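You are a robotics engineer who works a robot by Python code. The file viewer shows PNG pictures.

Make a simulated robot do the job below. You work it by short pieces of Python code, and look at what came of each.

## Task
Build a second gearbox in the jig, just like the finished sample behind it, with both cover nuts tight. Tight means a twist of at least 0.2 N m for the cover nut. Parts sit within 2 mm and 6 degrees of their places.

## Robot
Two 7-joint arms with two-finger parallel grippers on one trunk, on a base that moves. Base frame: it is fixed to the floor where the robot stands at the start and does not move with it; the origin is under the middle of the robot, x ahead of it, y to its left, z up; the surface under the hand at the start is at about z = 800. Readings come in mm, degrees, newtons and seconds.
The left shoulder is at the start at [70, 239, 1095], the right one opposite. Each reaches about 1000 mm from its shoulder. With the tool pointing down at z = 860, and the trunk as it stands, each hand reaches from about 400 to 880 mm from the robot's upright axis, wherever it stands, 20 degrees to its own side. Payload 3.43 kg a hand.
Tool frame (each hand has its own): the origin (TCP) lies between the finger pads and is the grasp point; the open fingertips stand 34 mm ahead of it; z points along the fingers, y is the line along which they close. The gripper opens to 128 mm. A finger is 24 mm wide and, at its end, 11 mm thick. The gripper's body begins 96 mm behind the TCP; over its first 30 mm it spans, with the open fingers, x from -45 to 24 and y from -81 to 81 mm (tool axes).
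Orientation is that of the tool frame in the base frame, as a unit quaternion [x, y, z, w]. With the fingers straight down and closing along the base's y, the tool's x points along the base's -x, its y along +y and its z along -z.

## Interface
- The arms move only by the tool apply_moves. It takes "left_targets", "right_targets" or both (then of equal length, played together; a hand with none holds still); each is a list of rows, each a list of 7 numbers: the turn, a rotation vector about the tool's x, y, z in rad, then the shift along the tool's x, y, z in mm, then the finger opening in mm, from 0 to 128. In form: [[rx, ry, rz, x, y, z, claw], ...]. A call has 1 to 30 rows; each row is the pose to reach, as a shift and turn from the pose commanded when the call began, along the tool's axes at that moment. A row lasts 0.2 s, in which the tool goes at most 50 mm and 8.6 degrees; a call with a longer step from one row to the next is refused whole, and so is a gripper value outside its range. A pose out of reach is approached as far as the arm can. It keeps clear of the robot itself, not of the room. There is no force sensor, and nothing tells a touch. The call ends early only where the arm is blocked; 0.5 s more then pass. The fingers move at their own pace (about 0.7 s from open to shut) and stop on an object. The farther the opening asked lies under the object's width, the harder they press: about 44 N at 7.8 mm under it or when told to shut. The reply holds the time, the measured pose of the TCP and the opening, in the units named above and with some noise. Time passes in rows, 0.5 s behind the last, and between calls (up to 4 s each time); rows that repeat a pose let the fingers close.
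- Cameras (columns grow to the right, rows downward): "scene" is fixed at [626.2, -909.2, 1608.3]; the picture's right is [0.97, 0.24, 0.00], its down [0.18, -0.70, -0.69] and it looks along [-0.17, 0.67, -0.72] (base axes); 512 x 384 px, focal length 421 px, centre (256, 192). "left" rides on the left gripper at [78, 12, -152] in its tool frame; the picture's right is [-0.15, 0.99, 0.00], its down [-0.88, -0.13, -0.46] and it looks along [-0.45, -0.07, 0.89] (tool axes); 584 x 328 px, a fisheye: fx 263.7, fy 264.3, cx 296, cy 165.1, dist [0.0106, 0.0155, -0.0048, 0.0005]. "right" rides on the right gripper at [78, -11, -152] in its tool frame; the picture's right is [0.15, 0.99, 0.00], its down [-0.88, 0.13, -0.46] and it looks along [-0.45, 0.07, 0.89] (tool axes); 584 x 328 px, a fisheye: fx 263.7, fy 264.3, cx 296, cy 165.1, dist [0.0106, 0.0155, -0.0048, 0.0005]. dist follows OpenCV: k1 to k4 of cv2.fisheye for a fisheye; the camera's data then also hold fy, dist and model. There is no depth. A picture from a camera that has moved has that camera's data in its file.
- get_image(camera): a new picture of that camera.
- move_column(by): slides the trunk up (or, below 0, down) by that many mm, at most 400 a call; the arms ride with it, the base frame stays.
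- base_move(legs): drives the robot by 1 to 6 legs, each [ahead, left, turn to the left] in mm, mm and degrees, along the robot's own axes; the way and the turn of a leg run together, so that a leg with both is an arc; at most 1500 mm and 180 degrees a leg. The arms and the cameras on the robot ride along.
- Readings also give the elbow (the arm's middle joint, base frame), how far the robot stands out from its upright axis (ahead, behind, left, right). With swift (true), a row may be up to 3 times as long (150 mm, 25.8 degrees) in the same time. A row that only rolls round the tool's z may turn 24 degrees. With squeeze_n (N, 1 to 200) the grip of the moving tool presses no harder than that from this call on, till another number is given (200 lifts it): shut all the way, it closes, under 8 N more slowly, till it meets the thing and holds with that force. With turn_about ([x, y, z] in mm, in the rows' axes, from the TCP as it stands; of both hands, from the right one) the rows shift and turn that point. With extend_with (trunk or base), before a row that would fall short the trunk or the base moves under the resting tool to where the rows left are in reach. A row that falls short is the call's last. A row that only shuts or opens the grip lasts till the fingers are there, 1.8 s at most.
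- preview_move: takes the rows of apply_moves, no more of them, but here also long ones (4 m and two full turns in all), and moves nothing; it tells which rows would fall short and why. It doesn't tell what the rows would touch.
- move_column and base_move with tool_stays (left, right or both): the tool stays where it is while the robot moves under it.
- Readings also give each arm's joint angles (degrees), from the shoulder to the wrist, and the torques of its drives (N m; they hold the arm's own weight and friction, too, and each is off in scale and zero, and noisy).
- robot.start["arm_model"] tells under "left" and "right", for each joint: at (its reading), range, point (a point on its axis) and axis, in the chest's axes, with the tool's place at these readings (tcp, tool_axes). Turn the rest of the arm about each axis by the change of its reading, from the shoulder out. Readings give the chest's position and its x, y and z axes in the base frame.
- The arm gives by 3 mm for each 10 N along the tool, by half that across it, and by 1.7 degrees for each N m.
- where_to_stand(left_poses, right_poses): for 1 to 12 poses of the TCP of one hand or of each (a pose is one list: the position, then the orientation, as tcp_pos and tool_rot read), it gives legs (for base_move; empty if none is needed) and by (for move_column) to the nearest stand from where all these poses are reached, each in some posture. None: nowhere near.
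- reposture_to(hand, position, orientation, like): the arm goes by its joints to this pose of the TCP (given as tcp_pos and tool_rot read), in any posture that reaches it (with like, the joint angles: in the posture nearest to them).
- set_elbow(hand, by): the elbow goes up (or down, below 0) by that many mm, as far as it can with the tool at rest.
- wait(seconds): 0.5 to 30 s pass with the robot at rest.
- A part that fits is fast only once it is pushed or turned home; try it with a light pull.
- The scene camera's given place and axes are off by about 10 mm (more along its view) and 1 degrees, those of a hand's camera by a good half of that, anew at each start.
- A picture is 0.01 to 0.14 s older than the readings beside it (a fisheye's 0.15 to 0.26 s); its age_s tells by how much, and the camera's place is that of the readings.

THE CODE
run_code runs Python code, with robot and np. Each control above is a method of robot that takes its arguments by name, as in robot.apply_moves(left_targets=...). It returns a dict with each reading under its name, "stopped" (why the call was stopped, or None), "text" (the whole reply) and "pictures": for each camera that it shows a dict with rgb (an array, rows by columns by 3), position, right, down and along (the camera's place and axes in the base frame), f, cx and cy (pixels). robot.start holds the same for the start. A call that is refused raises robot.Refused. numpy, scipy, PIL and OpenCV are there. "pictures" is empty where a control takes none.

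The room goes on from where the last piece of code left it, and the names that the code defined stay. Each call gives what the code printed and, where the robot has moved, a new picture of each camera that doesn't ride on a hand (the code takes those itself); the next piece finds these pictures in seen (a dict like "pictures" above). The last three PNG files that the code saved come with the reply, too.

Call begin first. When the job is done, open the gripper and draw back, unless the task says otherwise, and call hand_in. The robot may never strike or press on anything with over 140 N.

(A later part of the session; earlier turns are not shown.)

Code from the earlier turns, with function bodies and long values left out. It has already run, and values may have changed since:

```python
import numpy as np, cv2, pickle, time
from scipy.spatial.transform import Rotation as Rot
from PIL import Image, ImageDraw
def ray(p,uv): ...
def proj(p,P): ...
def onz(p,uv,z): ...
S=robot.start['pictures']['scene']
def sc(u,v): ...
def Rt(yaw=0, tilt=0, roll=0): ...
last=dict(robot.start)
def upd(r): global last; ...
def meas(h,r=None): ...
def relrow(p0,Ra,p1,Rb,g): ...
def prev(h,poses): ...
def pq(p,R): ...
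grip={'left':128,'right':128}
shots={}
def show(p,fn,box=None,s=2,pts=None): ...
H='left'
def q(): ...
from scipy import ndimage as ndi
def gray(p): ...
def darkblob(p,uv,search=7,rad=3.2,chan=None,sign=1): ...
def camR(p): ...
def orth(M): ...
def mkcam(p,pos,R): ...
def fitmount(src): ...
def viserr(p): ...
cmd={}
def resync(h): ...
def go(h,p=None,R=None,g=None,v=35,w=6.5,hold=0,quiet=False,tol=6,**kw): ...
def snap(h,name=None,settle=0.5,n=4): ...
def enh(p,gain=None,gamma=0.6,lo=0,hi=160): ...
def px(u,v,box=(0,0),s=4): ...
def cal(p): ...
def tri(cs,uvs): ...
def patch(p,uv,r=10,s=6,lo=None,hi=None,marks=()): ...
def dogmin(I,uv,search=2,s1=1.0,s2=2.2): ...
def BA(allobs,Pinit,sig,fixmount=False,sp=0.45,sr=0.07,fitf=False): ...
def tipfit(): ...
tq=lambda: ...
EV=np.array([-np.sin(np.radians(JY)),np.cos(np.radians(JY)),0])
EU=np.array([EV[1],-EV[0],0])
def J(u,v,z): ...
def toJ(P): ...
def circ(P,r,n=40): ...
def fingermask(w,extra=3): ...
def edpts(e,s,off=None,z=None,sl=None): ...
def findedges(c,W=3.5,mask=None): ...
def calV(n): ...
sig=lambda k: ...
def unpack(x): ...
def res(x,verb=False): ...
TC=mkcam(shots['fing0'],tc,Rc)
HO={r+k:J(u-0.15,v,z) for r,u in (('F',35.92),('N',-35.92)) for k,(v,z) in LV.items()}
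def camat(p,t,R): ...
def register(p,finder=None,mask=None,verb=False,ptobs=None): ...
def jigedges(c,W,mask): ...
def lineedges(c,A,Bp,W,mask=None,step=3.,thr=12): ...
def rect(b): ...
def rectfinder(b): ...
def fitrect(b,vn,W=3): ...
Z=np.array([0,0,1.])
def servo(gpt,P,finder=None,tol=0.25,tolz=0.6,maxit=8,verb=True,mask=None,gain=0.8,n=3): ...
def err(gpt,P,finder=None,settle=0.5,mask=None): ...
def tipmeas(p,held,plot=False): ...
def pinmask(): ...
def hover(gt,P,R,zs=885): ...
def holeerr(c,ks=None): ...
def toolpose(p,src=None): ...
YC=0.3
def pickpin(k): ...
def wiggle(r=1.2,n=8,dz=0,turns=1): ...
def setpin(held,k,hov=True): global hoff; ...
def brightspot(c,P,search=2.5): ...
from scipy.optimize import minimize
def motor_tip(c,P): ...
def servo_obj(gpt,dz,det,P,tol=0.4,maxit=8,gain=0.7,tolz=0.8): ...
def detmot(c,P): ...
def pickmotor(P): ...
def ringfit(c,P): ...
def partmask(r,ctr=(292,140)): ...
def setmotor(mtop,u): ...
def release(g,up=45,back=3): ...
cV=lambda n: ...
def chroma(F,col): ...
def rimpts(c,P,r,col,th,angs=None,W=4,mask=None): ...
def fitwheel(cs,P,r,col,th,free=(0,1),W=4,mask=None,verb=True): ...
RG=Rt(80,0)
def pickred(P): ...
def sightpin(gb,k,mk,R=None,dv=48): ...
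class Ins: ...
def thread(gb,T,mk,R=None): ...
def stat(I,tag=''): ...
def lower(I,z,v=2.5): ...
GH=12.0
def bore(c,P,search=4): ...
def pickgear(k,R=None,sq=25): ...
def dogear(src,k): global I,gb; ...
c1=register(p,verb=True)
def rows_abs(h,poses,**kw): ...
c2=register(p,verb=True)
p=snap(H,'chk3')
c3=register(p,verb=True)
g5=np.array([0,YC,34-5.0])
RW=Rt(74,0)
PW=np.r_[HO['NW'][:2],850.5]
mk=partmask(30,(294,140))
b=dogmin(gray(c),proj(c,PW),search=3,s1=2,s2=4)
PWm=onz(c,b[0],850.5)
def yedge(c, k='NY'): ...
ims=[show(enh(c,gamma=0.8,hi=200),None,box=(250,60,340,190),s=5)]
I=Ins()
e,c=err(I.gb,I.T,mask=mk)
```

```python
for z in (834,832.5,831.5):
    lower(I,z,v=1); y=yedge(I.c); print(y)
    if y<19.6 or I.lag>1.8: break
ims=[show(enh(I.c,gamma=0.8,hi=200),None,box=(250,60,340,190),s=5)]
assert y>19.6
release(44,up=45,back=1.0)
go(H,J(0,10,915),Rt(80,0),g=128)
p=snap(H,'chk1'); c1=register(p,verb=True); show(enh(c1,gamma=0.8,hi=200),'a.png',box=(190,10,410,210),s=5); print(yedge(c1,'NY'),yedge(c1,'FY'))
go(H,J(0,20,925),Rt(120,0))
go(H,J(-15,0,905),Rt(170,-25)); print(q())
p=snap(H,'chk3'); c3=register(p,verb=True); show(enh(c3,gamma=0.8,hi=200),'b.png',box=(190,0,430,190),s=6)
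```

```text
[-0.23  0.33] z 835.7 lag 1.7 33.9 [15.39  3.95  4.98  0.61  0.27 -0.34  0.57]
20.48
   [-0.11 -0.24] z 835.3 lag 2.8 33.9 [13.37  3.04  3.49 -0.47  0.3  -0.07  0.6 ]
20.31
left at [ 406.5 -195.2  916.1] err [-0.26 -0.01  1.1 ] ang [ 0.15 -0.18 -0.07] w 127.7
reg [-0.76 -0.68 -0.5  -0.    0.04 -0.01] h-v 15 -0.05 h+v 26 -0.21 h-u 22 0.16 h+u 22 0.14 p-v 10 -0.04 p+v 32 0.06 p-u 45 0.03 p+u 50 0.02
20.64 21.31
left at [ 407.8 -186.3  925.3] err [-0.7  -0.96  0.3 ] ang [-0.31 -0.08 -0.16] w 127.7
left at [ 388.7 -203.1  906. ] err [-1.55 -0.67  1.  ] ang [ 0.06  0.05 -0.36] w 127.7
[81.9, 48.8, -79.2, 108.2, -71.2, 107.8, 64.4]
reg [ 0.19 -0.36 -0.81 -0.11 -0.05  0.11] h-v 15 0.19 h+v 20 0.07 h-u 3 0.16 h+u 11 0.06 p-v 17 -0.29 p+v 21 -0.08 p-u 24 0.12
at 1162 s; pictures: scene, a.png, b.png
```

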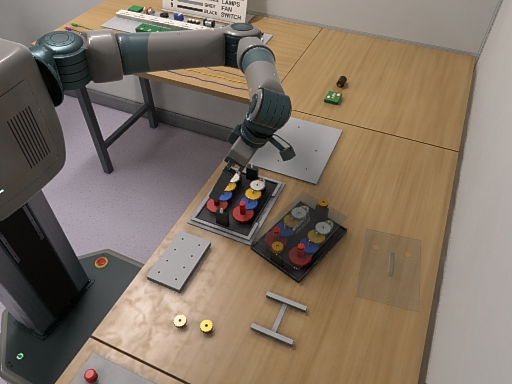

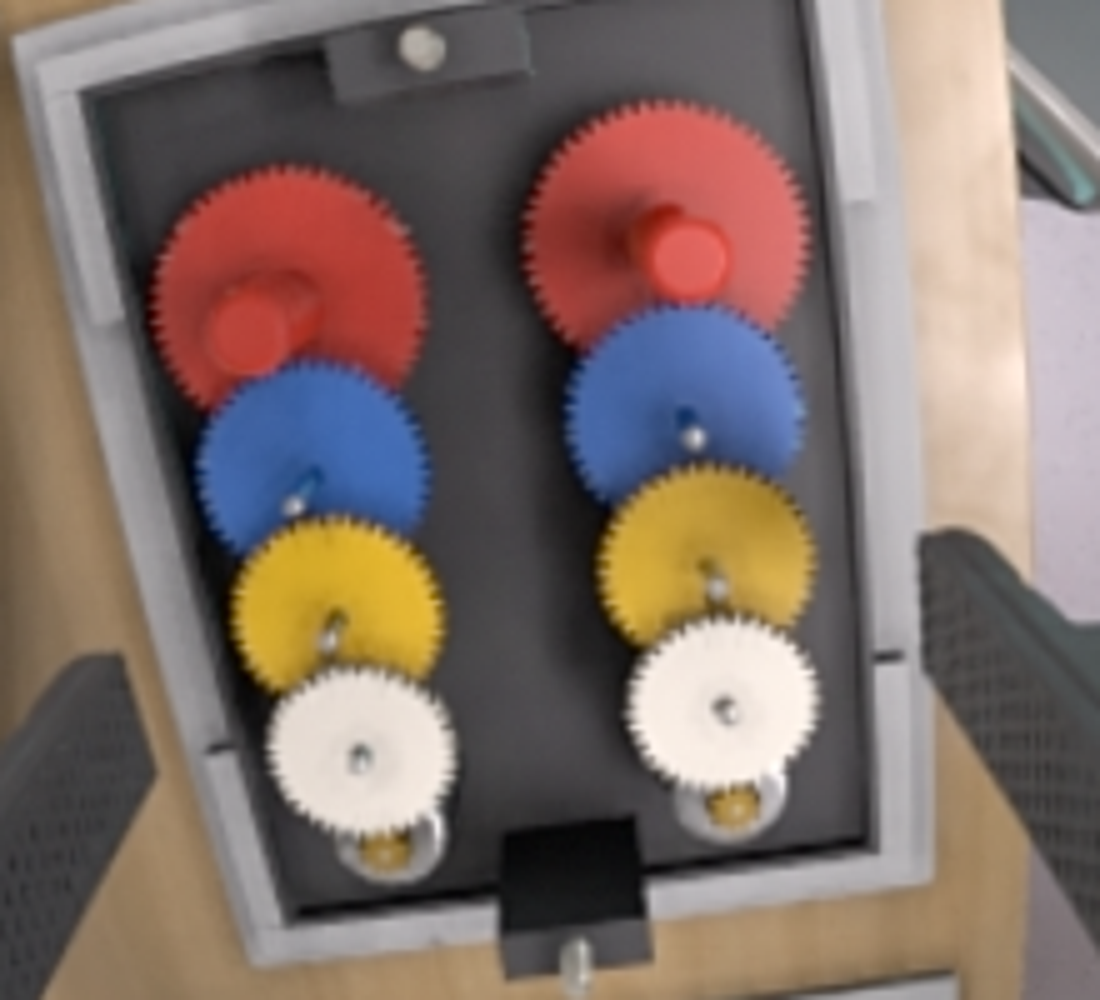

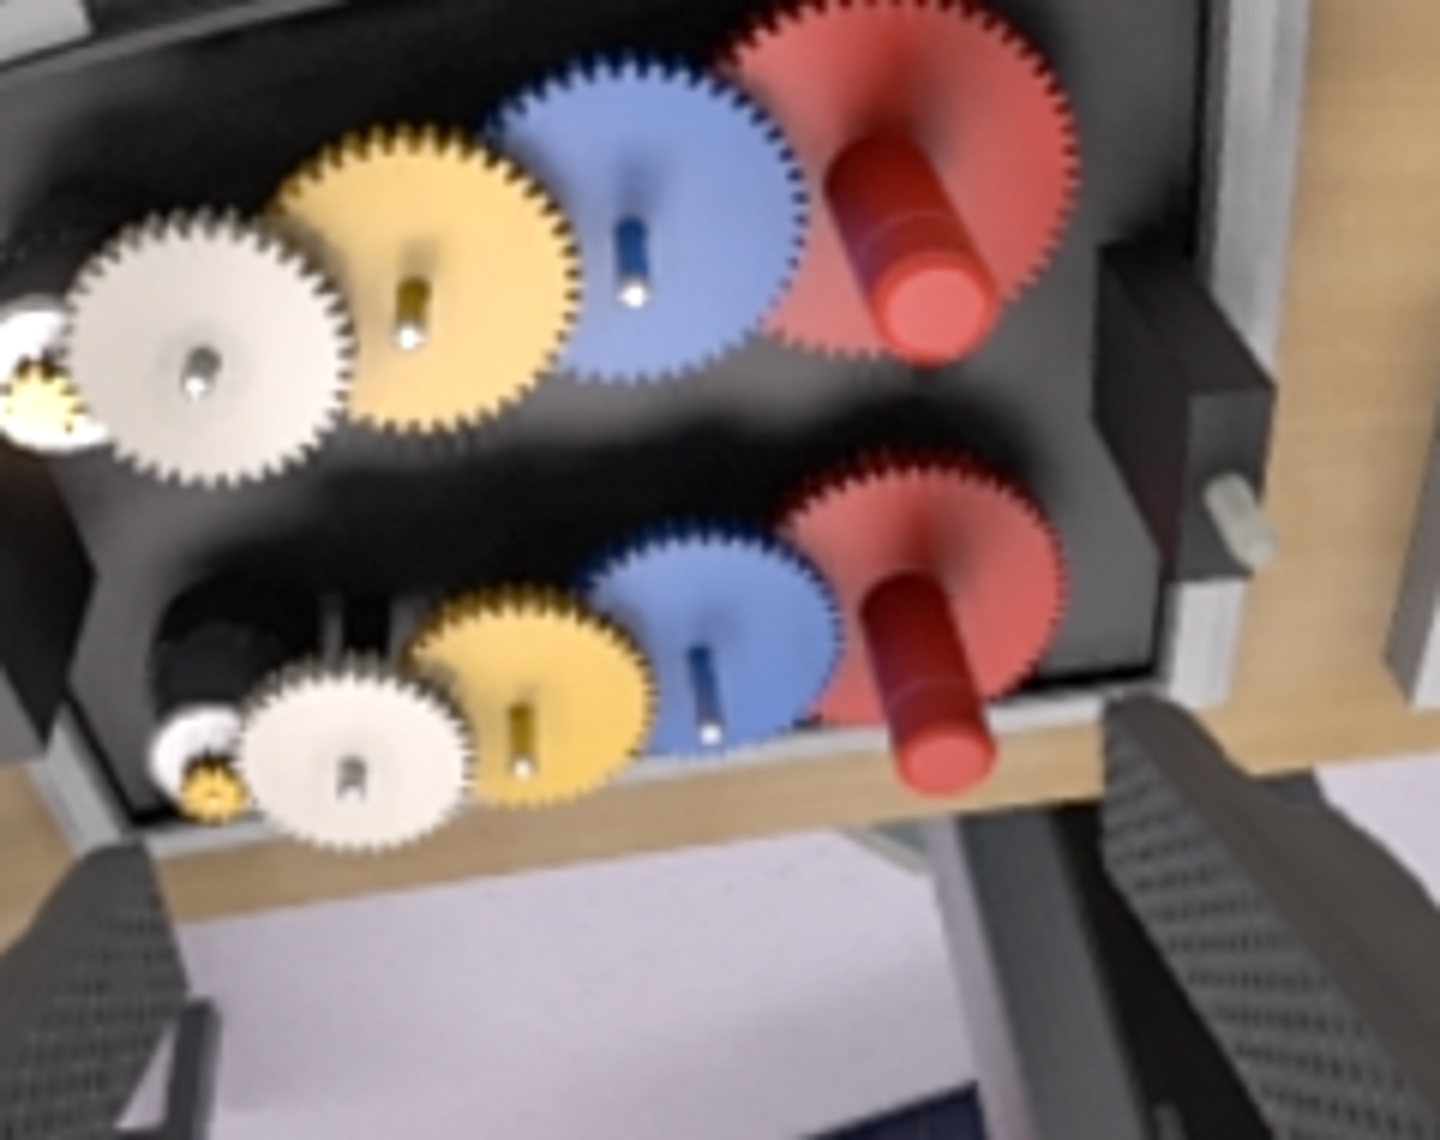

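```python
B3=(190,0)
pk={'FW':((203,358),(196,384)),'FY':((415,288),(407,335)),'FB':((631,228),(634,292)),'NW':((352,767),(350,793)),'NY':((521,713),(523,768)),'NB':((698,655),(711,735))}
def z_on_axis(c,uv,xy):
    zz=np.arange(810,880,0.1); d=np.linalg.norm(proj(c,np.c_[np.tile(xy[:2],(len(zz),1)),zz])-uv,axis=1); return zz[d.argmin()].round(1),d.min().round(2)
for k,(a,b) in pk.items(): print(k,'gear top',z_on_axis(c3,px(*a,box=B3,s=6),HO[k]),'expected',HO[k][2]+12,'shaft top',z_on_axis(c3,px(*b,box=B3,s=6),HO[k]))
for k,a in (('FR',(936,312)),('NR',(946,765))): print(k,z_on_axis(c3,px(*a,box=B3,s=6),HO[k]))
print('NM',z_on_axis(c3,px(213,795,box=B3,s=6),J(-35.9,62.55,0)),'FM',z_on_axis(c3,px(42,403,box=B3,s=6),J(35.9,62.55,0)))
c2=register(shots['chk2']); B2=(160,20); B1=(190,10)
print('stud0 top',[toJ(x) if np.size(x)==3 and i==0 else x for i,x in enumerate(tri([c1,c3],[px(424,48,box=B1,s=5),px(1255,545,box=B3,s=6)]))])
print('post0 corner',toJ(tri([c1,c3],[px(338,105,box=B1,s=5),px(1190,398,box=B3,s=6)])[0]))
# close looks at both studs
for i,(v,yaw,dv) in enumerate(((-87,80,45),(87,80,45),(87,170,0),(-87,170,0))):
    go(H,J(0,0,935),cmd[H][1],quiet=True) if i==0 else None
    go(H,J(-25 if yaw>100 else 0,v+dv,925),Rt(yaw,0),quiet=True); p=snap(H,'stud%d'%i)
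ims=[]
for i,v in enumerate((-87.3,87.3,87.3,-87.3)):
    c=register(shots['stud%d'%i],verb=True); uv=proj(c,J(0,v,860)); ims.append(patch(c,uv,r=22,s=8,marks=[proj(c,J(0,v,868)),proj(c,J(0,v,852))])); print(uv)
Image.fromarray(np.hstack(ims)).save('a.png')
```

```text
FW gear top (np.float64(844.4), np.float64(0.42)) expected 845.6 shaft top (np.float64(850.8), np.float64(0.25))
FY gear top (np.float64(836.5), np.float64(0.57)) expected 839.3 shaft top (np.float64(849.2), np.float64(0.18))
FB gear top (np.float64(829.8), np.float64(0.14)) expected 833.1 shaft top (np.float64(848.2), np.float64(1.13))
NW gear top (np.float64(844.8), np.float64(0.23)) expected 845.6 shaft top (np.float64(850.4), np.float64(0.18))
NY gear top (np.float64(838.6), np.float64(0.23)) expected 839.3 shaft top (np.float64(850.7), np.float64(0.45))
NB gear top (np.float64(831.2), np.float64(0.06)) expected 833.1 shaft top (np.float64(849.6), np.float64(0.3))
FR (np.float64(861.9), np.float64(1.04))
NR (np.float64(862.1), np.float64(0.24))
NM (np.float64(845.8), np.float64(0.19)) FM (np.float64(845.0), np.float64(0.89))
stud0 top [array([ -0.2 , -87.1 , 864.98]), array([0.14, 0.14])]
post0 corner [ 15.84 -80.81 854.01]
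reg [-0.54 -0.25  0.03 -0.13  0.05 -0.04] h-v 26 0.01 h+v 1 -0.05 h-u 22 0.04 h+u 22 0.03 p-v 32 -0.03 p-u 49 0.03 p+u 52 0.03
[285.15  80.1 ]
reg [-0.5  -0.65  0.09 -0.05  0.04 -0.02] h+v 26 0.02 h-u 11 0.13 h+u 11 0.11 p+v 32 0.01 p-u 28 -0.11 p+u 38 -0.08
[284.94  80.02]
reg [-0.19 -1.03 -0.34  0.2   0.06  0.02] h-v 26 0.28 h+v 26 0.06 h-u 12 -0.46 h+u 22 -0.06 p-v 32 -0.12 p+v 30 0.02 p-u 34 -0.04 p+u 1 -0.03
[287.04 100.27]
reg [ 0.73  0.23  0.01 -0.07 -0.06 -0.03] h-v 26 0.04 h+v 23 -0.07 h-u 11 -0.65 h+u 22 0.17 p-v 32 -0.01 p+v 28 0.10 p-u 19 0.02 p+u 61 -0.17
[289.31  99.75]
at 1177 s; pictures: scene, a.png
```

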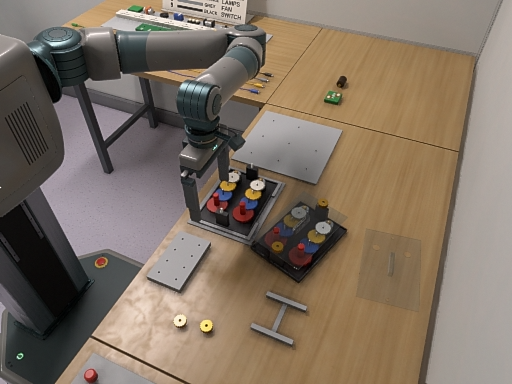

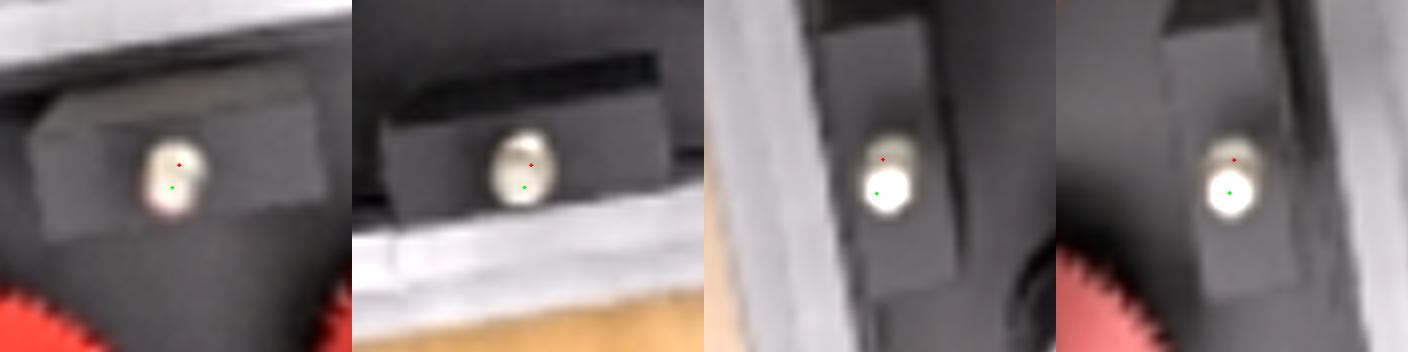

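```python
go(H,J(0,-60,980),Rt(120,0),quiet=True)
go(H,(600,-330,980),Rt(0,0),quiet=True)
go(H,(700,-325,925),Rt(0,-12)); print(q())
p=snap(H,'cov1',n=6); c=cal(p); show(c,'a.png',box=(150,40,450,240),s=4)
for n,uv in [('hole',(1104,630)),('hole',(1230,657)),('stud',(1172,593)),('stud',(1150,840))]: print(n,onz(S,sc(*uv),803))
print(robot.where_to_stand(left_poses=[pq((792,-322,z),Rt(270,0)) for z in (842,930)])['text'])
```

```text
left at [ 699.8 -326.6  925.8] err [-0.2 -1.6  0.8] ang [0.11 0.41 0.01] w 127.7
[86.6, 23.6, -78.0, 62.7, -106.6, 90.1, -131.2]
hole [ 756.38 -269.33  803.  ]
hole [ 828.23 -271.11  803.  ]
stud [ 794.44 -231.72  803.  ]
stud [ 787.27 -402.87  803.  ]
legs: [[225.0, 75.0, 0.0]]
by: 0.0
at 1186 s; pictures: scene, a.png
```

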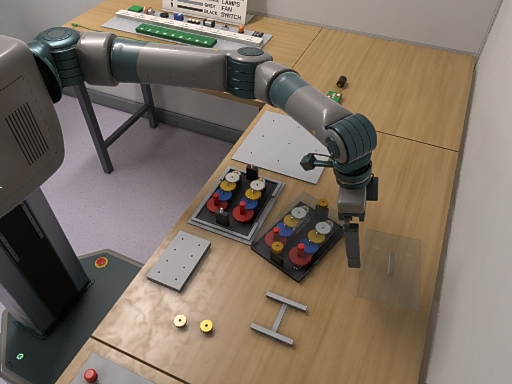

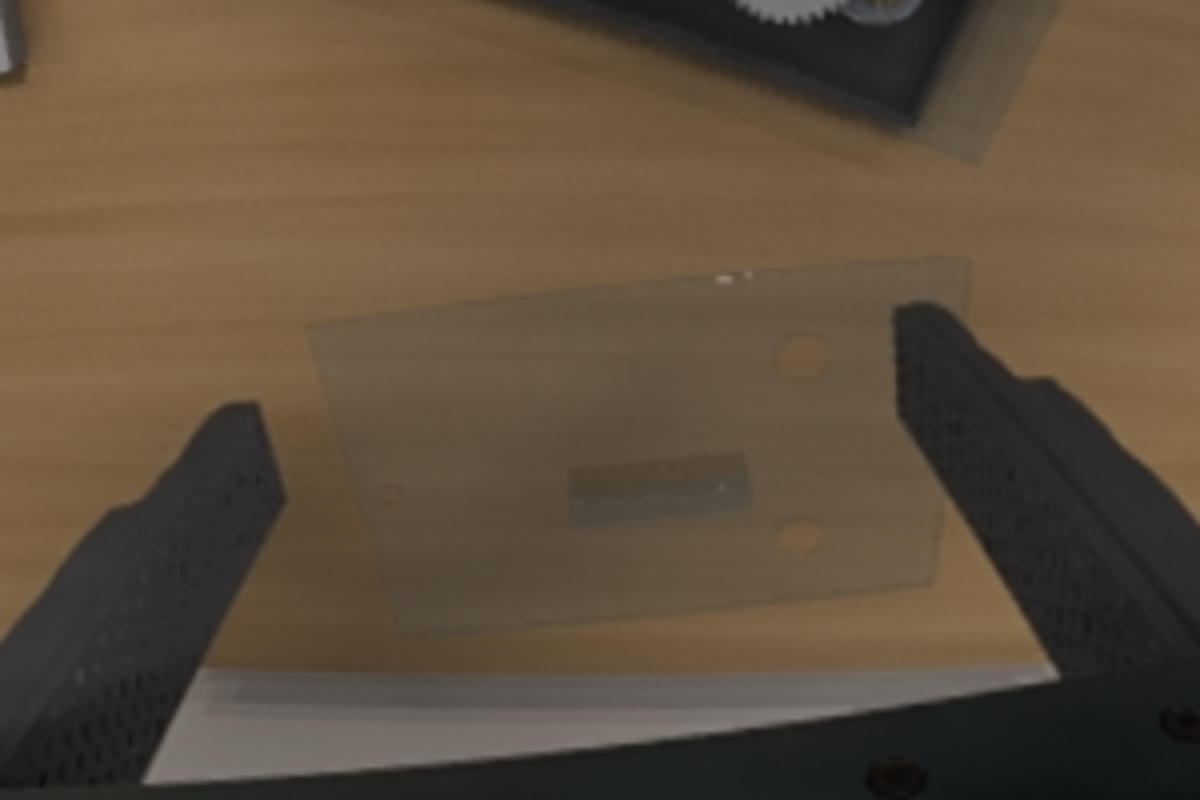

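```python
B4=(150,40)
for n,uv,z in [('c',(308,326),803),('c',(971,257),803),('c',(934,586),803),('c',(402,637),803),('hub',(803,357),803),('hub',(799,536),803),('stud',(391,494),803),('edge',(600,672),800),('edge',(300,670),800),('edge',(1000,664),800)]:
    X=onz(c,px(*uv,box=B4),z); print(n,X,toJ(X))
go(H,(520,-200,1000),Rt(80,0),quiet=True)
def basemove(legs):
    r=upd(robot.base_move(legs=legs)); print(r['stopped'],r['robot x, y, heading'],r['left_tcp_pos'],r['right_tcp_pos'],[k for k in r if k not in robot.start]); upd(robot.wait(seconds=0.5)); resync('left'); resync('right'); return r
r=basemove([[60,0,0],[0,0,-20]])
prev(H,[((620,-330,980),Rt(150,0)),((700,-330,980),Rt(240,0)),((792,-322,930),Rt(268,0)),((792,-322,842),Rt(268,0))])
```

```text
c [ 726.23 -407.22  803.  ] [ 351.49 -143.21  803.  ]
c [ 732.92 -213.81  803.  ] [324.42  48.42 803.  ]
c [ 864.23 -218.02  803.  ] [454.47  67.11 803.  ]
c [ 855.99 -412.54  803.  ] [ 480.2  -125.87  803.  ]
hub [ 760.41 -265.22  803.  ] [360.44   2.58 803.  ]
hub [ 831.09 -268.13  803.  ] [430.55  12.01 803.  ]
stud [ 790.9  -398.75  803.  ] [ 413.7  -123.62  803.  ]
edge [ 889.81 -344.31  800.  ] [501.63 -52.79 800.  ]
edge [ 871.06 -458.44  800.  ] [ 503.03 -168.45  800.  ]
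edge [ 917.95 -184.34  800.  ] [501.51 109.63 800.  ]
None [-73.1, -385.4, -31.1] [599.9, -444.4, 998.8] [-100.1, -972.4, 1120.0] []
left hand would fall short: row 3, 4 (row 3: joint 7 at its end (1 is at the shoulder); short by 17.0 mm and 53.0 degrees; another posture of the arm reaches the last pose; with extend_with the robot looks for a place from which the rows are in reach)
at 1192 s; pictures: scene
```

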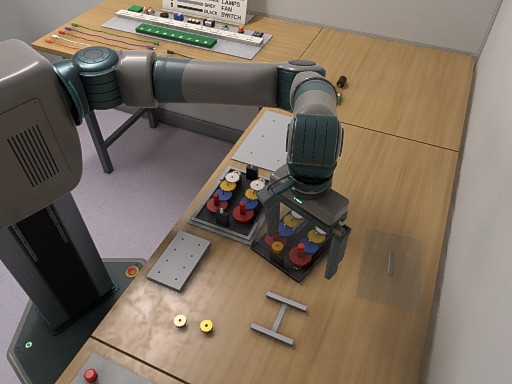

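```python
print(q())
go(H,(640,-340,990),Rt(150,0),g=40); print(q())
go(H,(700,-320,980),Rt(220,0)); print(q())
print(last.get("left joints allow a turn about the tool's z of"))
prev(H,[((720,-315,980),Rt(268,0)),((794,-313,930),Rt(268,0)),((794,-313,842),Rt(268,0))])
```

```text
[85.8, 46.7, -67.4, 100.0, -89.6, 109.5, -36.0]
left at [ 640.9 -339.   989.4] err [ 0.9  1.  -0.6] ang [ 0.08 -0.14 -0.02] w 52.0
[83.0, 58.1, -65.3, 99.1, -91.0, 109.1, 41.1]
left at [ 700.2 -320.   979.5] err [ 0.2  0.  -0.5] ang [ 0.    0.   -0.01] w 40.6
[82.1, 56.5, -64.3, 87.0, -95.7, 108.7, 99.6]
[270.0, -70.0]
every row is in reach
at 1200 s; pictures: scene
```

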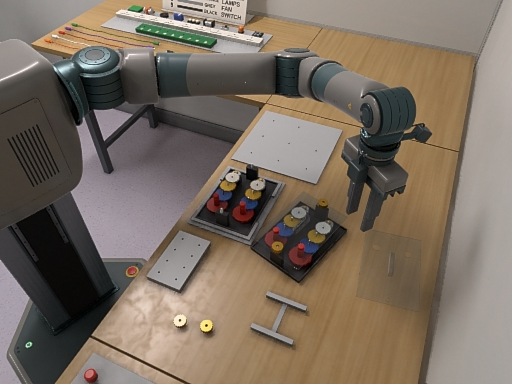

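```python
go(H,(730,-315,960),Rt(268,0)); 
go(H,(755,-290,905),Rt(268,0)); p=snap(H,'cov2',n=8); print(q())
def enh2(p):
    c=dict(p); F=p['f32']; S_=(F[...,0]-F[...,2])/(F.sum(2)+1); c['rgb']=np.repeat((np.clip((S_-0.06)/0.2,0,1)*255).astype(np.uint8)[...,None],3,2); return c
show(cal(p),'a.png',box=(150,0,450,240),s=4)
go(H,(792,-325,885),Rt(268,0)); p=snap(H,'cov3',n=8); print(q())
show(cal(p),'b.png',box=(150,0,450,240),s=4); show(enh2(cal(p)),'c.png',box=(150,0,450,240),s=4)
```

```text
left at [ 731.4 -314.5  962.6] err [1.4 0.5 2.6] ang [ 0.    0.16 -0.11] w 40.6
left at [ 754.7 -288.9  906.8] err [-0.3  1.1  1.8] ang [ 0.    0.16 -0.11] w 40.6
[75.8, 55.7, -64.1, 75.7, -101.6, 101.5, 136.0]
left at [ 790.2 -323.6  887.2] err [-1.8  1.4  2.2] ang [-0.   -0.16 -0.11] w 40.6
[77.0, 48.1, -65.4, 63.5, -104.7, 99.0, 131.2]
at 1206 s; pictures: scene, a.png, b.png, c.png
```

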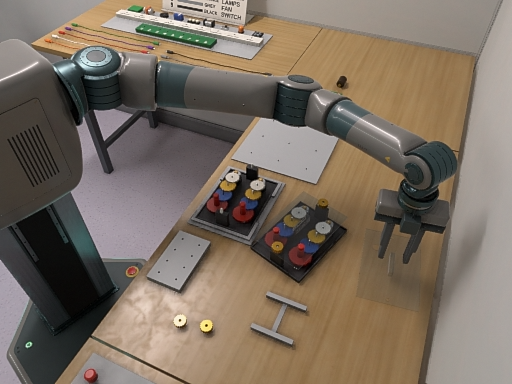

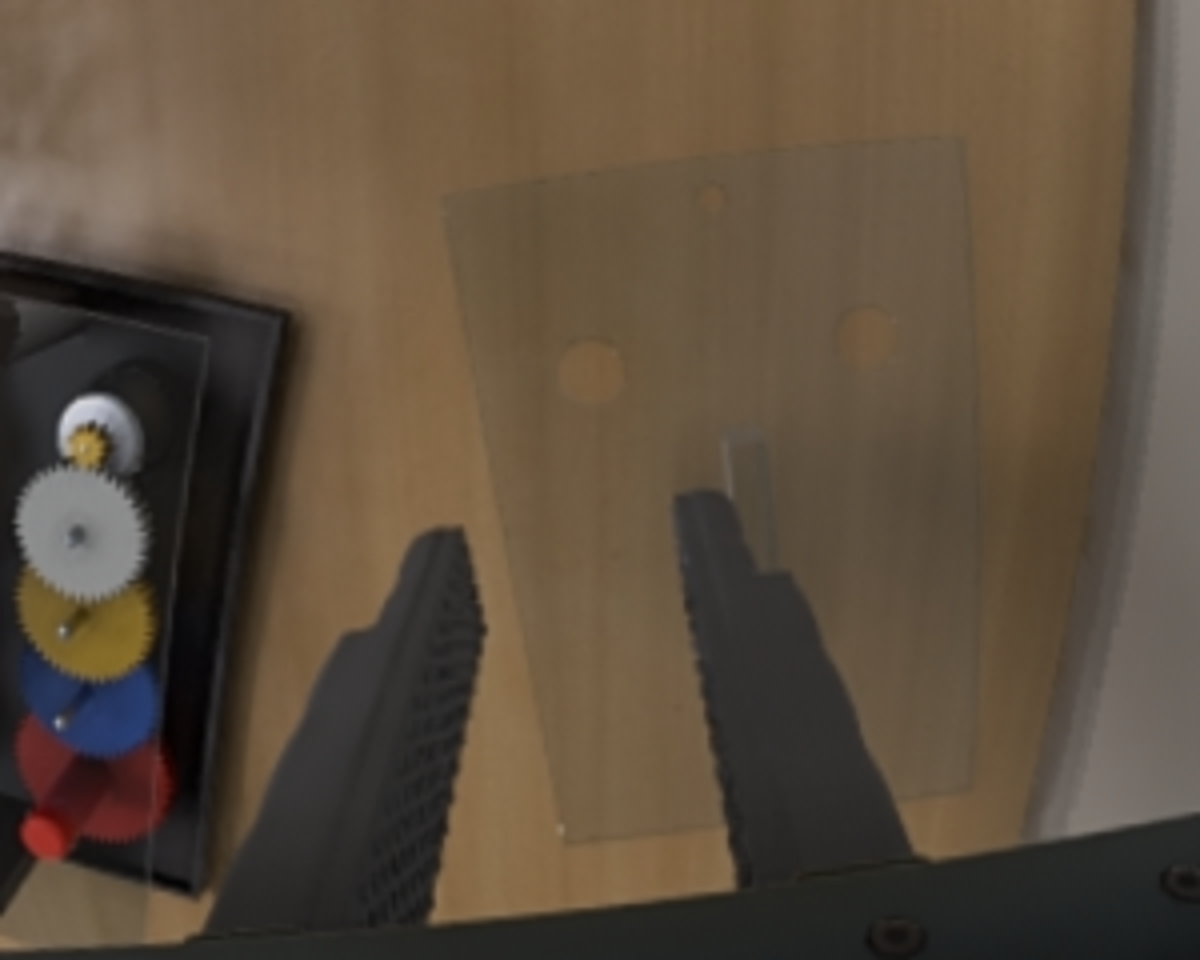

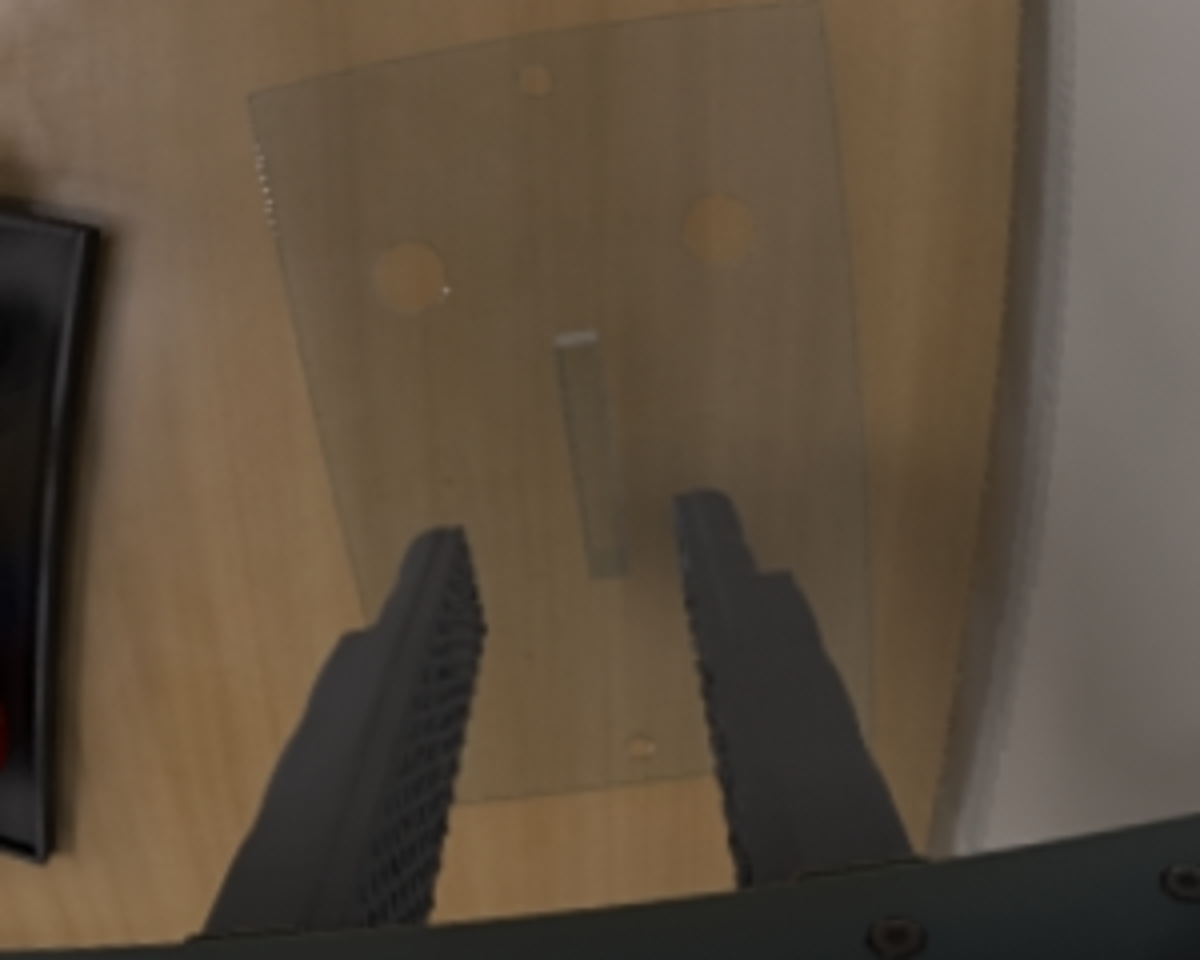

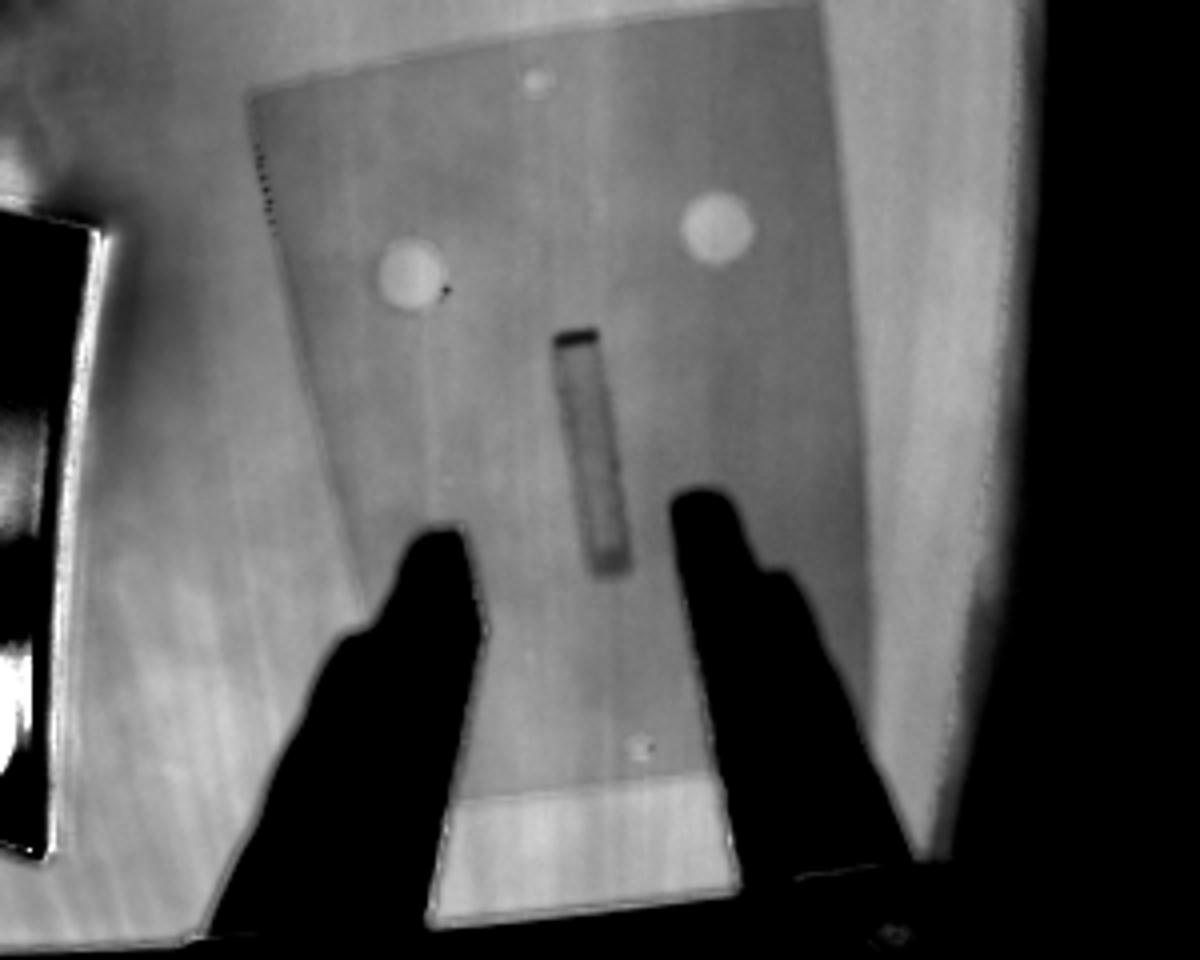

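```python
def satmap(c):
    F=c['f32']; return (F[...,0]-F[...,2])/(F.sum(2)+1)
def holefit(c,P,r,ax=None,rng=3.0):
    Sm=ndi.median_filter(satmap(c),3)+0.25*np.log(c['f32'][...,0]+5)
    e1,e2=(np.array([1.,0,0]),np.array([0,1.,0])) if ax is None else ax
    a=np.linspace(0,2*np.pi,48,endpoint=False); nn=np.outer(np.cos(a),e1)+np.outer(np.sin(a),e2)
    def f(x):
        def smp(rr): uv=proj(c,P+x[0]*e1+x[1]*e2+rr*nn); return ndi.map_coordinates(Sm,[uv[:,1],uv[:,0]],order=1)
        return -(smp(x[2]-0.9)-smp(x[2]+0.9)).mean()
    g=np.arange(-rng,rng+.01,0.5); best=min(((f((i,j,r)),i,j) for i in g for j in g))
    s=minimize(f,[best[1],best[2],r],method='Nelder-Mead',options=dict(initial_simplex=np.array([best[1],best[2],r])+np.vstack([np.zeros(3),np.eye(3)*0.4]),xatol=0.01,fatol=1e-6))
    return P+s.x[0]*e1+s.x[1]*e2,s.x[2],-s.fun
c=cal(shots['cov3']); B5=(150,0); ZC=801.5
HP_={}
for k,uv,r in [('a',(412,276),8.2),('b',(718,230),8.2),('s0',(536,81),3.7),('s1',(640,748),3.7)]:
    HP_[k],rr,sc_=holefit(c,onz(c,px(*uv,box=B5),ZC),r); print(k,HP_[k],rr,sc_)
CO=(HP_['s0']+HP_['s1'])/2; CV=HP_['s1']-HP_['s0']; print('stud holes',np.linalg.norm(CV)); CV/=np.linalg.norm(CV); CU=np.array([CV[1],-CV[0],0])
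toC=lambda P: np.array([(P-CO)@CU,(P-CO)@CV,P[2]])
cyaw=np.degrees(np.arctan2(CV[1],CV[0]))%360; print(CO,cyaw,toC(HP_['a']),toC(HP_['b']))
c1_=cal(shots['cov1']); c2_=cal(shots['cov2'])
print('handle top far corner',toC(tri([c1_,c],[px(573,526,box=B4),px(626,574,box=B5)])[0]),toC(tri([c1_,c],[px(752,507,box=B4),px(598,342,box=B5)])[0]))
print('base',[toC(onz(c1_,px(*uv,box=B4),803)) for uv in ((570,468),(745,452))])
```

```text
a [ 762.01 -265.31  801.5 ] 7.6650302786595335 0.03344980999827385
b [ 833.95 -268.21  801.5 ] 7.954848174906222 0.03612746298313141
s0 [ 799.51 -227.08  801.5 ] 3.122198591185093 0.03252241760492325
s1 [ 793.37 -400.58  801.5 ] 2.8314779150445815 0.027496235445141792
stud holes 173.60917226925238
[ 796.44 -313.83  801.5 ] 267.9742231790565 [ 36.12 -47.27 801.5 ] [-35.88 -46.91 801.5 ]
handle top far corner [ -3.38  26.82 820.94] [ -4.72 -28.15 819.26]
base [array([  5.36,  26.43, 803.  ]), array([  4.63, -28.97, 803.  ])]
at 1206 s; pictures: none, as the robot has not moved
```

```python
CM={'a':(36,-47.1,7.8),'b':(-36,-47.1,7.8),'s0':(0,-86.8,3.1)}
def coverpose(c,O,V_,z=ZC,rng=2.5):
    U_=np.array([V_[1],-V_[0],0]); Q=[];Mo=[]
    for k,(u,v,r) in CM.items():
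        P,rr,s_=holefit(c,np.r_[(O+u*U_+v*V_)[:2],z],r,rng=rng); Q.append(P[:2]); Mo.append((u,v))
    Q=np.array(Q);Mo=np.array(Mo); A=(Q-Q.mean(0)); Bm=Mo-Mo.mean(0)
    th=np.arctan2((Bm[:,0]*A[:,1]-Bm[:,1]*A[:,0]).sum(),(A*Bm).sum()); R2=np.array([[np.cos(th),-np.sin(th)],[np.sin(th),np.cos(th)]])
    O2=Q.mean(0)-R2@Mo.mean(0); print('   fit res',np.abs(Q-(Mo@R2.T+O2)).max().round(2))
    return np.r_[O2,z],np.r_[R2[:,1],0]
RC=Rt(cyaw,0); gc=np.array([0,YC,38.5])   # cover mid-plane centre in the tool
go(H,CO+24*Z-RC@gc-1.8*Z,RC,g=26,v=12)
for dz in (24,0,0,0):
    p=snap(H,n=5); c=cal(p); O,V_=coverpose(c,CO,CV); e=c['t']+c['Rt']@gc-(O+dz*Z)
    ey=(np.degrees(np.arctan2(V_[1],V_[0])-np.arctan2(-c['Rt'][1,0],-c['Rt'][0,0]))+180)%360-180; print(O,'e',e,'yaw',ey)
    if dz==0 and np.abs(e).max()<0.6: break
    go(H,cmd[H][0]-0.8*e-dz*Z,v=6,quiet=True)
go(H,g=14,quiet=True); go(H,g=0,hold=3,quiet=True,squeeze_n=200)
p=snap(H,'cov4',n=8); c=cal(p); O,V_=coverpose(c,O,V_)
cO=c['Rt'].T@(O-c['t']); cVt=c['Rt'].T@V_; cN=c['Rt'].T@Z; print('in tool',cO,cVt*1000,cN*1000,p['w'])
go(H,cmd[H][0]+15*Z,v=4,quiet=True); go(H,cmd[H][0]+55*Z,v=12,quiet=True)
p=snap(H,'cov5',n=8); c=cal(p); X=c['t']+c['Rt']@cO; O2,V2=coverpose(c,X,c['Rt']@cVt,z=X[2])
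print('lifted',c['Rt'].T@(O2-c['t']),c['Rt'].T@V2*1000,p['w'],tq())
cUt=np.cross(cVt,cN)
def covpts(): return np.vstack([cO+u*cUt+v*cVt+r*(np.outer(np.cos(np.arange(12)*np.pi/6),cUt)+np.outer(np.sin(np.arange(12)*np.pi/6),cVt)) for u,v,r in list(CM.values())+[(0,86.8,3.1)]]+[[cO+u*cUt+v*cVt for u in (-65.6,65.6) for v in (-97.5,0,97.5)]])
show(p,'a.png',box=(150,0,450,240),s=4,pts=proj(TC,covpts()))
```

```text
left at [ 795.1 -313.4  863.5] err [-1.04  0.42  1.3 ] ang [ 0.16 -0.   -0.08] w 26.3
   fit res 0.28
[ 797.44 -313.16  801.5 ] e [ 0.33 -0.09 -0.98] yaw -0.09885877005612542
   fit res 0.17
[ 797.05 -314.13  801.5 ] e [0.04 0.73 1.38] yaw 0.05028209912040893
   fit res 0.18
[ 795.58 -313.24  801.5 ] e [ 0.   -0.14 -0.8 ] yaw -0.07416795818781452
   fit res 0.17
[ 795.99 -313.62  801.5 ] e [ 0.34 -0.07  0.34] yaw -0.14290439154487444
   fit res 0.25
in tool [ 0.09  0.19 39.25] [-1000.      -0.07     1.73] [   -1.73    -2.62 -1000.  ] 8.9
   fit res 0.16
lifted [-0.05  0.16 39.25] [-1000.       2.05    -1.21] 8.9 [25.76  2.1   6.22  1.78  0.08 -0.39  0.6 ]
at 1219 s; pictures: scene, a.png
```

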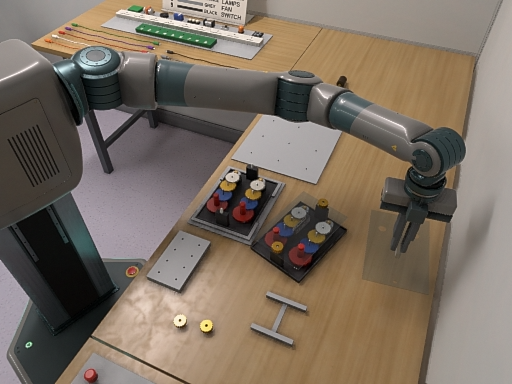

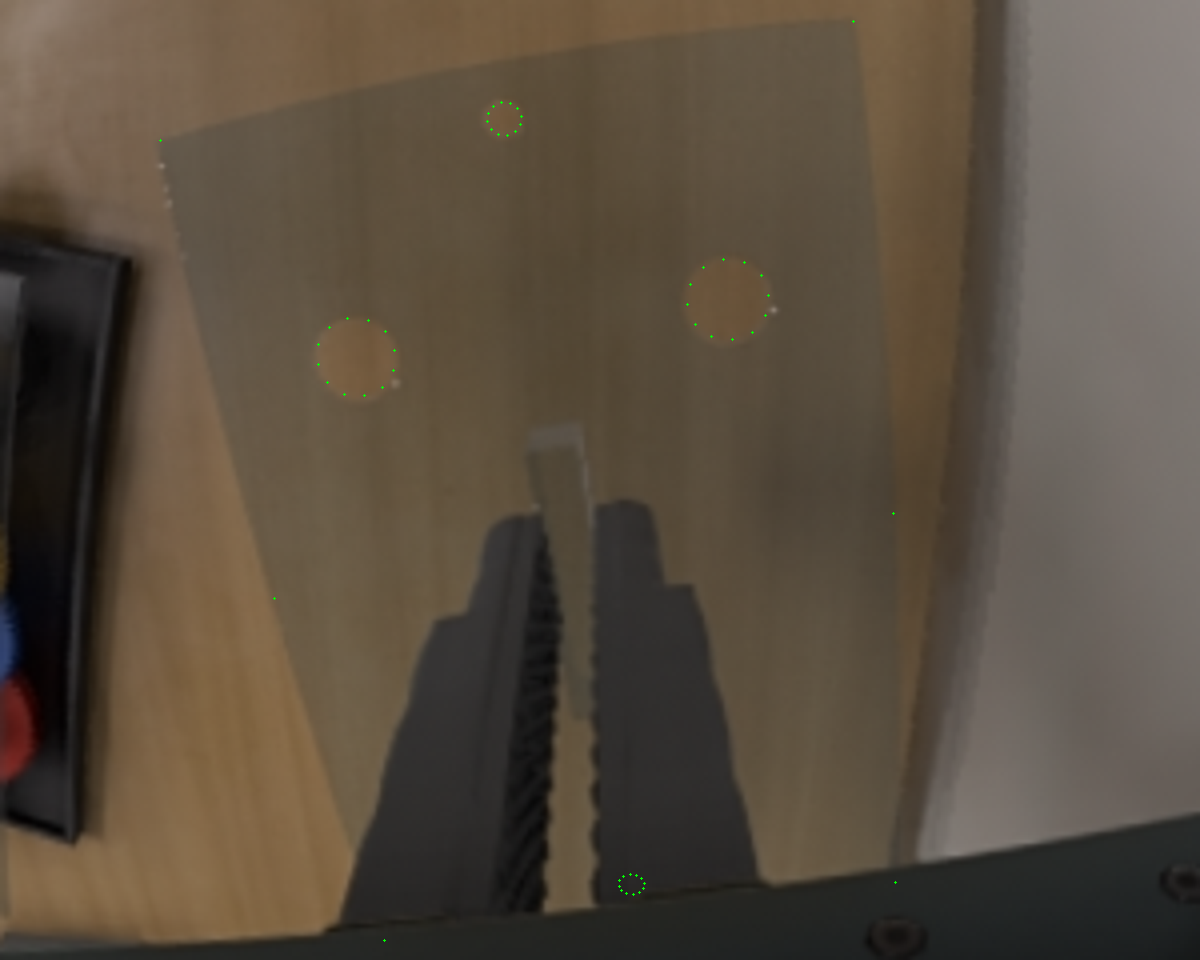

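```python
go(H,cmd[H][0]+60*Z,v=20,quiet=True)
go(H,(640,-350,980),v=25,quiet=True)
go(H,(620,-400,980),Rt(170,0),w=5,v=25,quiet=True)
go(H,(590,-430,980),Rt(70,0),w=5,v=25); print(q())
r=basemove([[0,0,20],[-60,0,0]])
print(r['left_gripper_width'],q())
go(H,J(0,0,945),Rt(80,0),v=20)
p=snap(H,'cov6',n=6); c=register(p,verb=True)
show(enh(c,gamma=0.8,hi=200),'a.png',box=(150,0,450,240),s=4,pts=proj(TC,covpts()))
```

```text
left at [ 590.5 -430.8  981.2] err [ 0.5 -0.8  1.2] ang [ 0.16 -0.03  0.21] w 8.9
[82.7, 48.5, -66.2, 103.4, -90.7, 109.1, -25.0]
None [-133.2, -375.1, -11.4] [508.2, -193.7, 979.4] [41.5, -937.4, 1118.4] []
8.9 [82.6, 48.7, -66.0, 103.5, -90.7, 108.8, -25.1]
left at [ 403.5 -203.3  943. ] err [-1.52  1.74 -2.  ] ang [-0.15  0.18  0.1 ] w 8.9
reg [ 0.67 -0.67  0.59  0.01 -0.01 -0.04] h-v 26 -0.03 h-u 21 0.04 h+u 11 0.00 p-v 16 -0.00 p+v 2 -0.05 p-u 62 -0.02 p+u 34 -0.01
at 1240 s; pictures: scene, a.png
```

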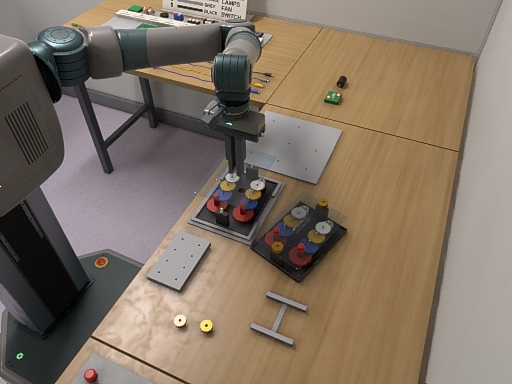

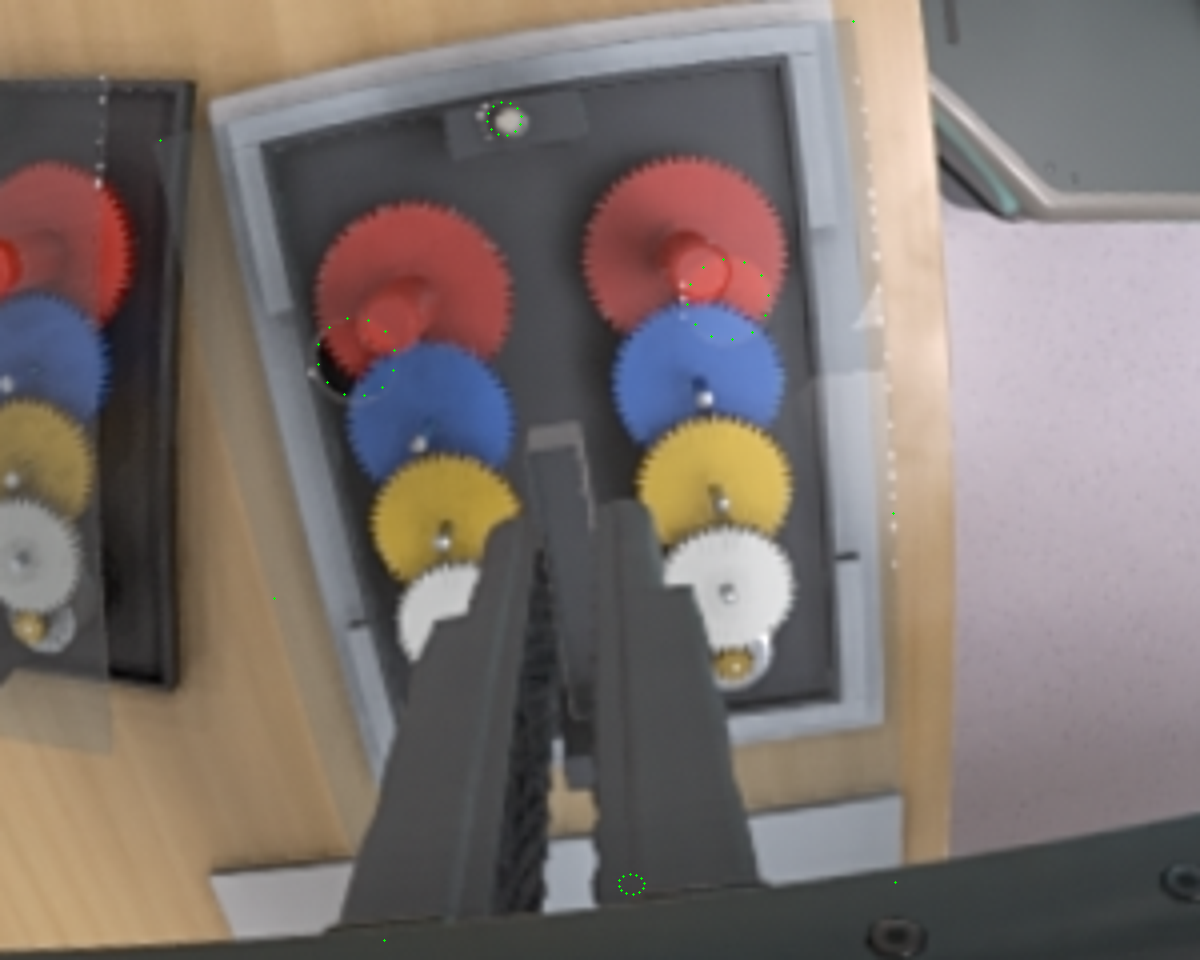

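```python
cO=np.array([0.0,0.17,39.25]); cVt=np.array([-1,0.001,0.]); cVt/=np.linalg.norm(cVt); cN=np.array([0,0,-1.]); cUt=np.cross(cVt,cN)
b=dogmin(-np.log(gray(c)+20),proj(c,J(0,-87,866)),search=3,s1=2,s2=4); print('stud0',toJ(onz(c,b[0],866)))
HOFF=np.array([0.3,-0.25])
def coverr(c):
    O=c['t']+c['Rt']@cO; V_=c['Rt']@cVt
    e0=toJ(O-86.8*V_)-np.array([HOFF[0],HOFF[1]-86.8,0]); e1=toJ(O+86.8*V_)-np.array([HOFF[0],HOFF[1]+86.8,0])
    return e0,e1
def covservo(z,tol=0.3,maxit=14):
    for it in range(maxit):
        p=snap(H,n=3); c=register(p); e0,e1=coverr(c); em=(e0+e1)/2; em[2]-=z
        yaw=-np.degrees((e1[0]-e0[0])/173.6); print('  ',e0,e1,'yaw',round(yaw,2))
        if (max(np.hypot(*e0[:2]),np.hypot(*e1[:2]))<tol and abs(em[2])<0.8) or it==maxit-1: return c
        go(H,cmd[H][0]-0.6*(em[0]*EU+em[1]*EV+em[2]*Z),Rot.from_euler('z',-0.6*yaw,degrees=True).as_matrix()@cmd[H][1],quiet=True)
go(H,J(0.3,-0.25,873)-RG@cO,RG,v=8)
c=covservo(871,tol=0.35)
show(enh(c,gamma=0.8,hi=200),'a.png',box=(210,10,370,120),s=8,pts=proj(TC,covpts()))
```

```text
stud0 [  0.16 -87.12 866.  ]
left at [ 405.7 -204.1  910.8] err [ 0.26  1.27 -1.45] ang [-0.15  0.18  0.1 ] w 8.9
   [ -0.03   1.   872.52] [ -0.4    1.   872.11] yaw 0.12
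   [ -0.09  -0.01 871.41] [ -0.51  -0.01 870.99] yaw 0.14
   [ -0.05   0.02 871.47] [ -0.46   0.02 871.1 ] yaw 0.14
   [ -0.03   0.03 871.45] [ -0.48   0.03 871.01] yaw 0.15
   [  0.    -0.49 871.35] [  1.2   -0.49 871.11] yaw -0.4
   [  0.01   0.42 871.36] [ -0.39   0.42 871.17] yaw 0.13
   [  0.02   0.34 871.37] [ -0.33   0.34 871.22] yaw 0.12
   [  0.4   -0.1  870.54] [  0.03  -0.1  870.37] yaw 0.12
   [  0.56   0.13 870.78] [  0.18   0.13 870.63] yaw 0.13
   [ -0.49   0.1  870.7 ] [  0.7    0.1  870.59] yaw -0.39
   [ -0.03   0.5  871.79] [  1.18   0.5  871.64] yaw -0.4
   [  0.28   0.43 871.7 ] [ -0.07   0.43 871.85] yaw 0.12
   [ -0.26  -0.13 870.67] [ -0.75  -0.13 870.63] yaw 0.16
   [ -0.21  -0.65 870.88] [ -0.6   -0.65 870.78] yaw 0.13
at 1254 s; pictures: scene, a.png
```

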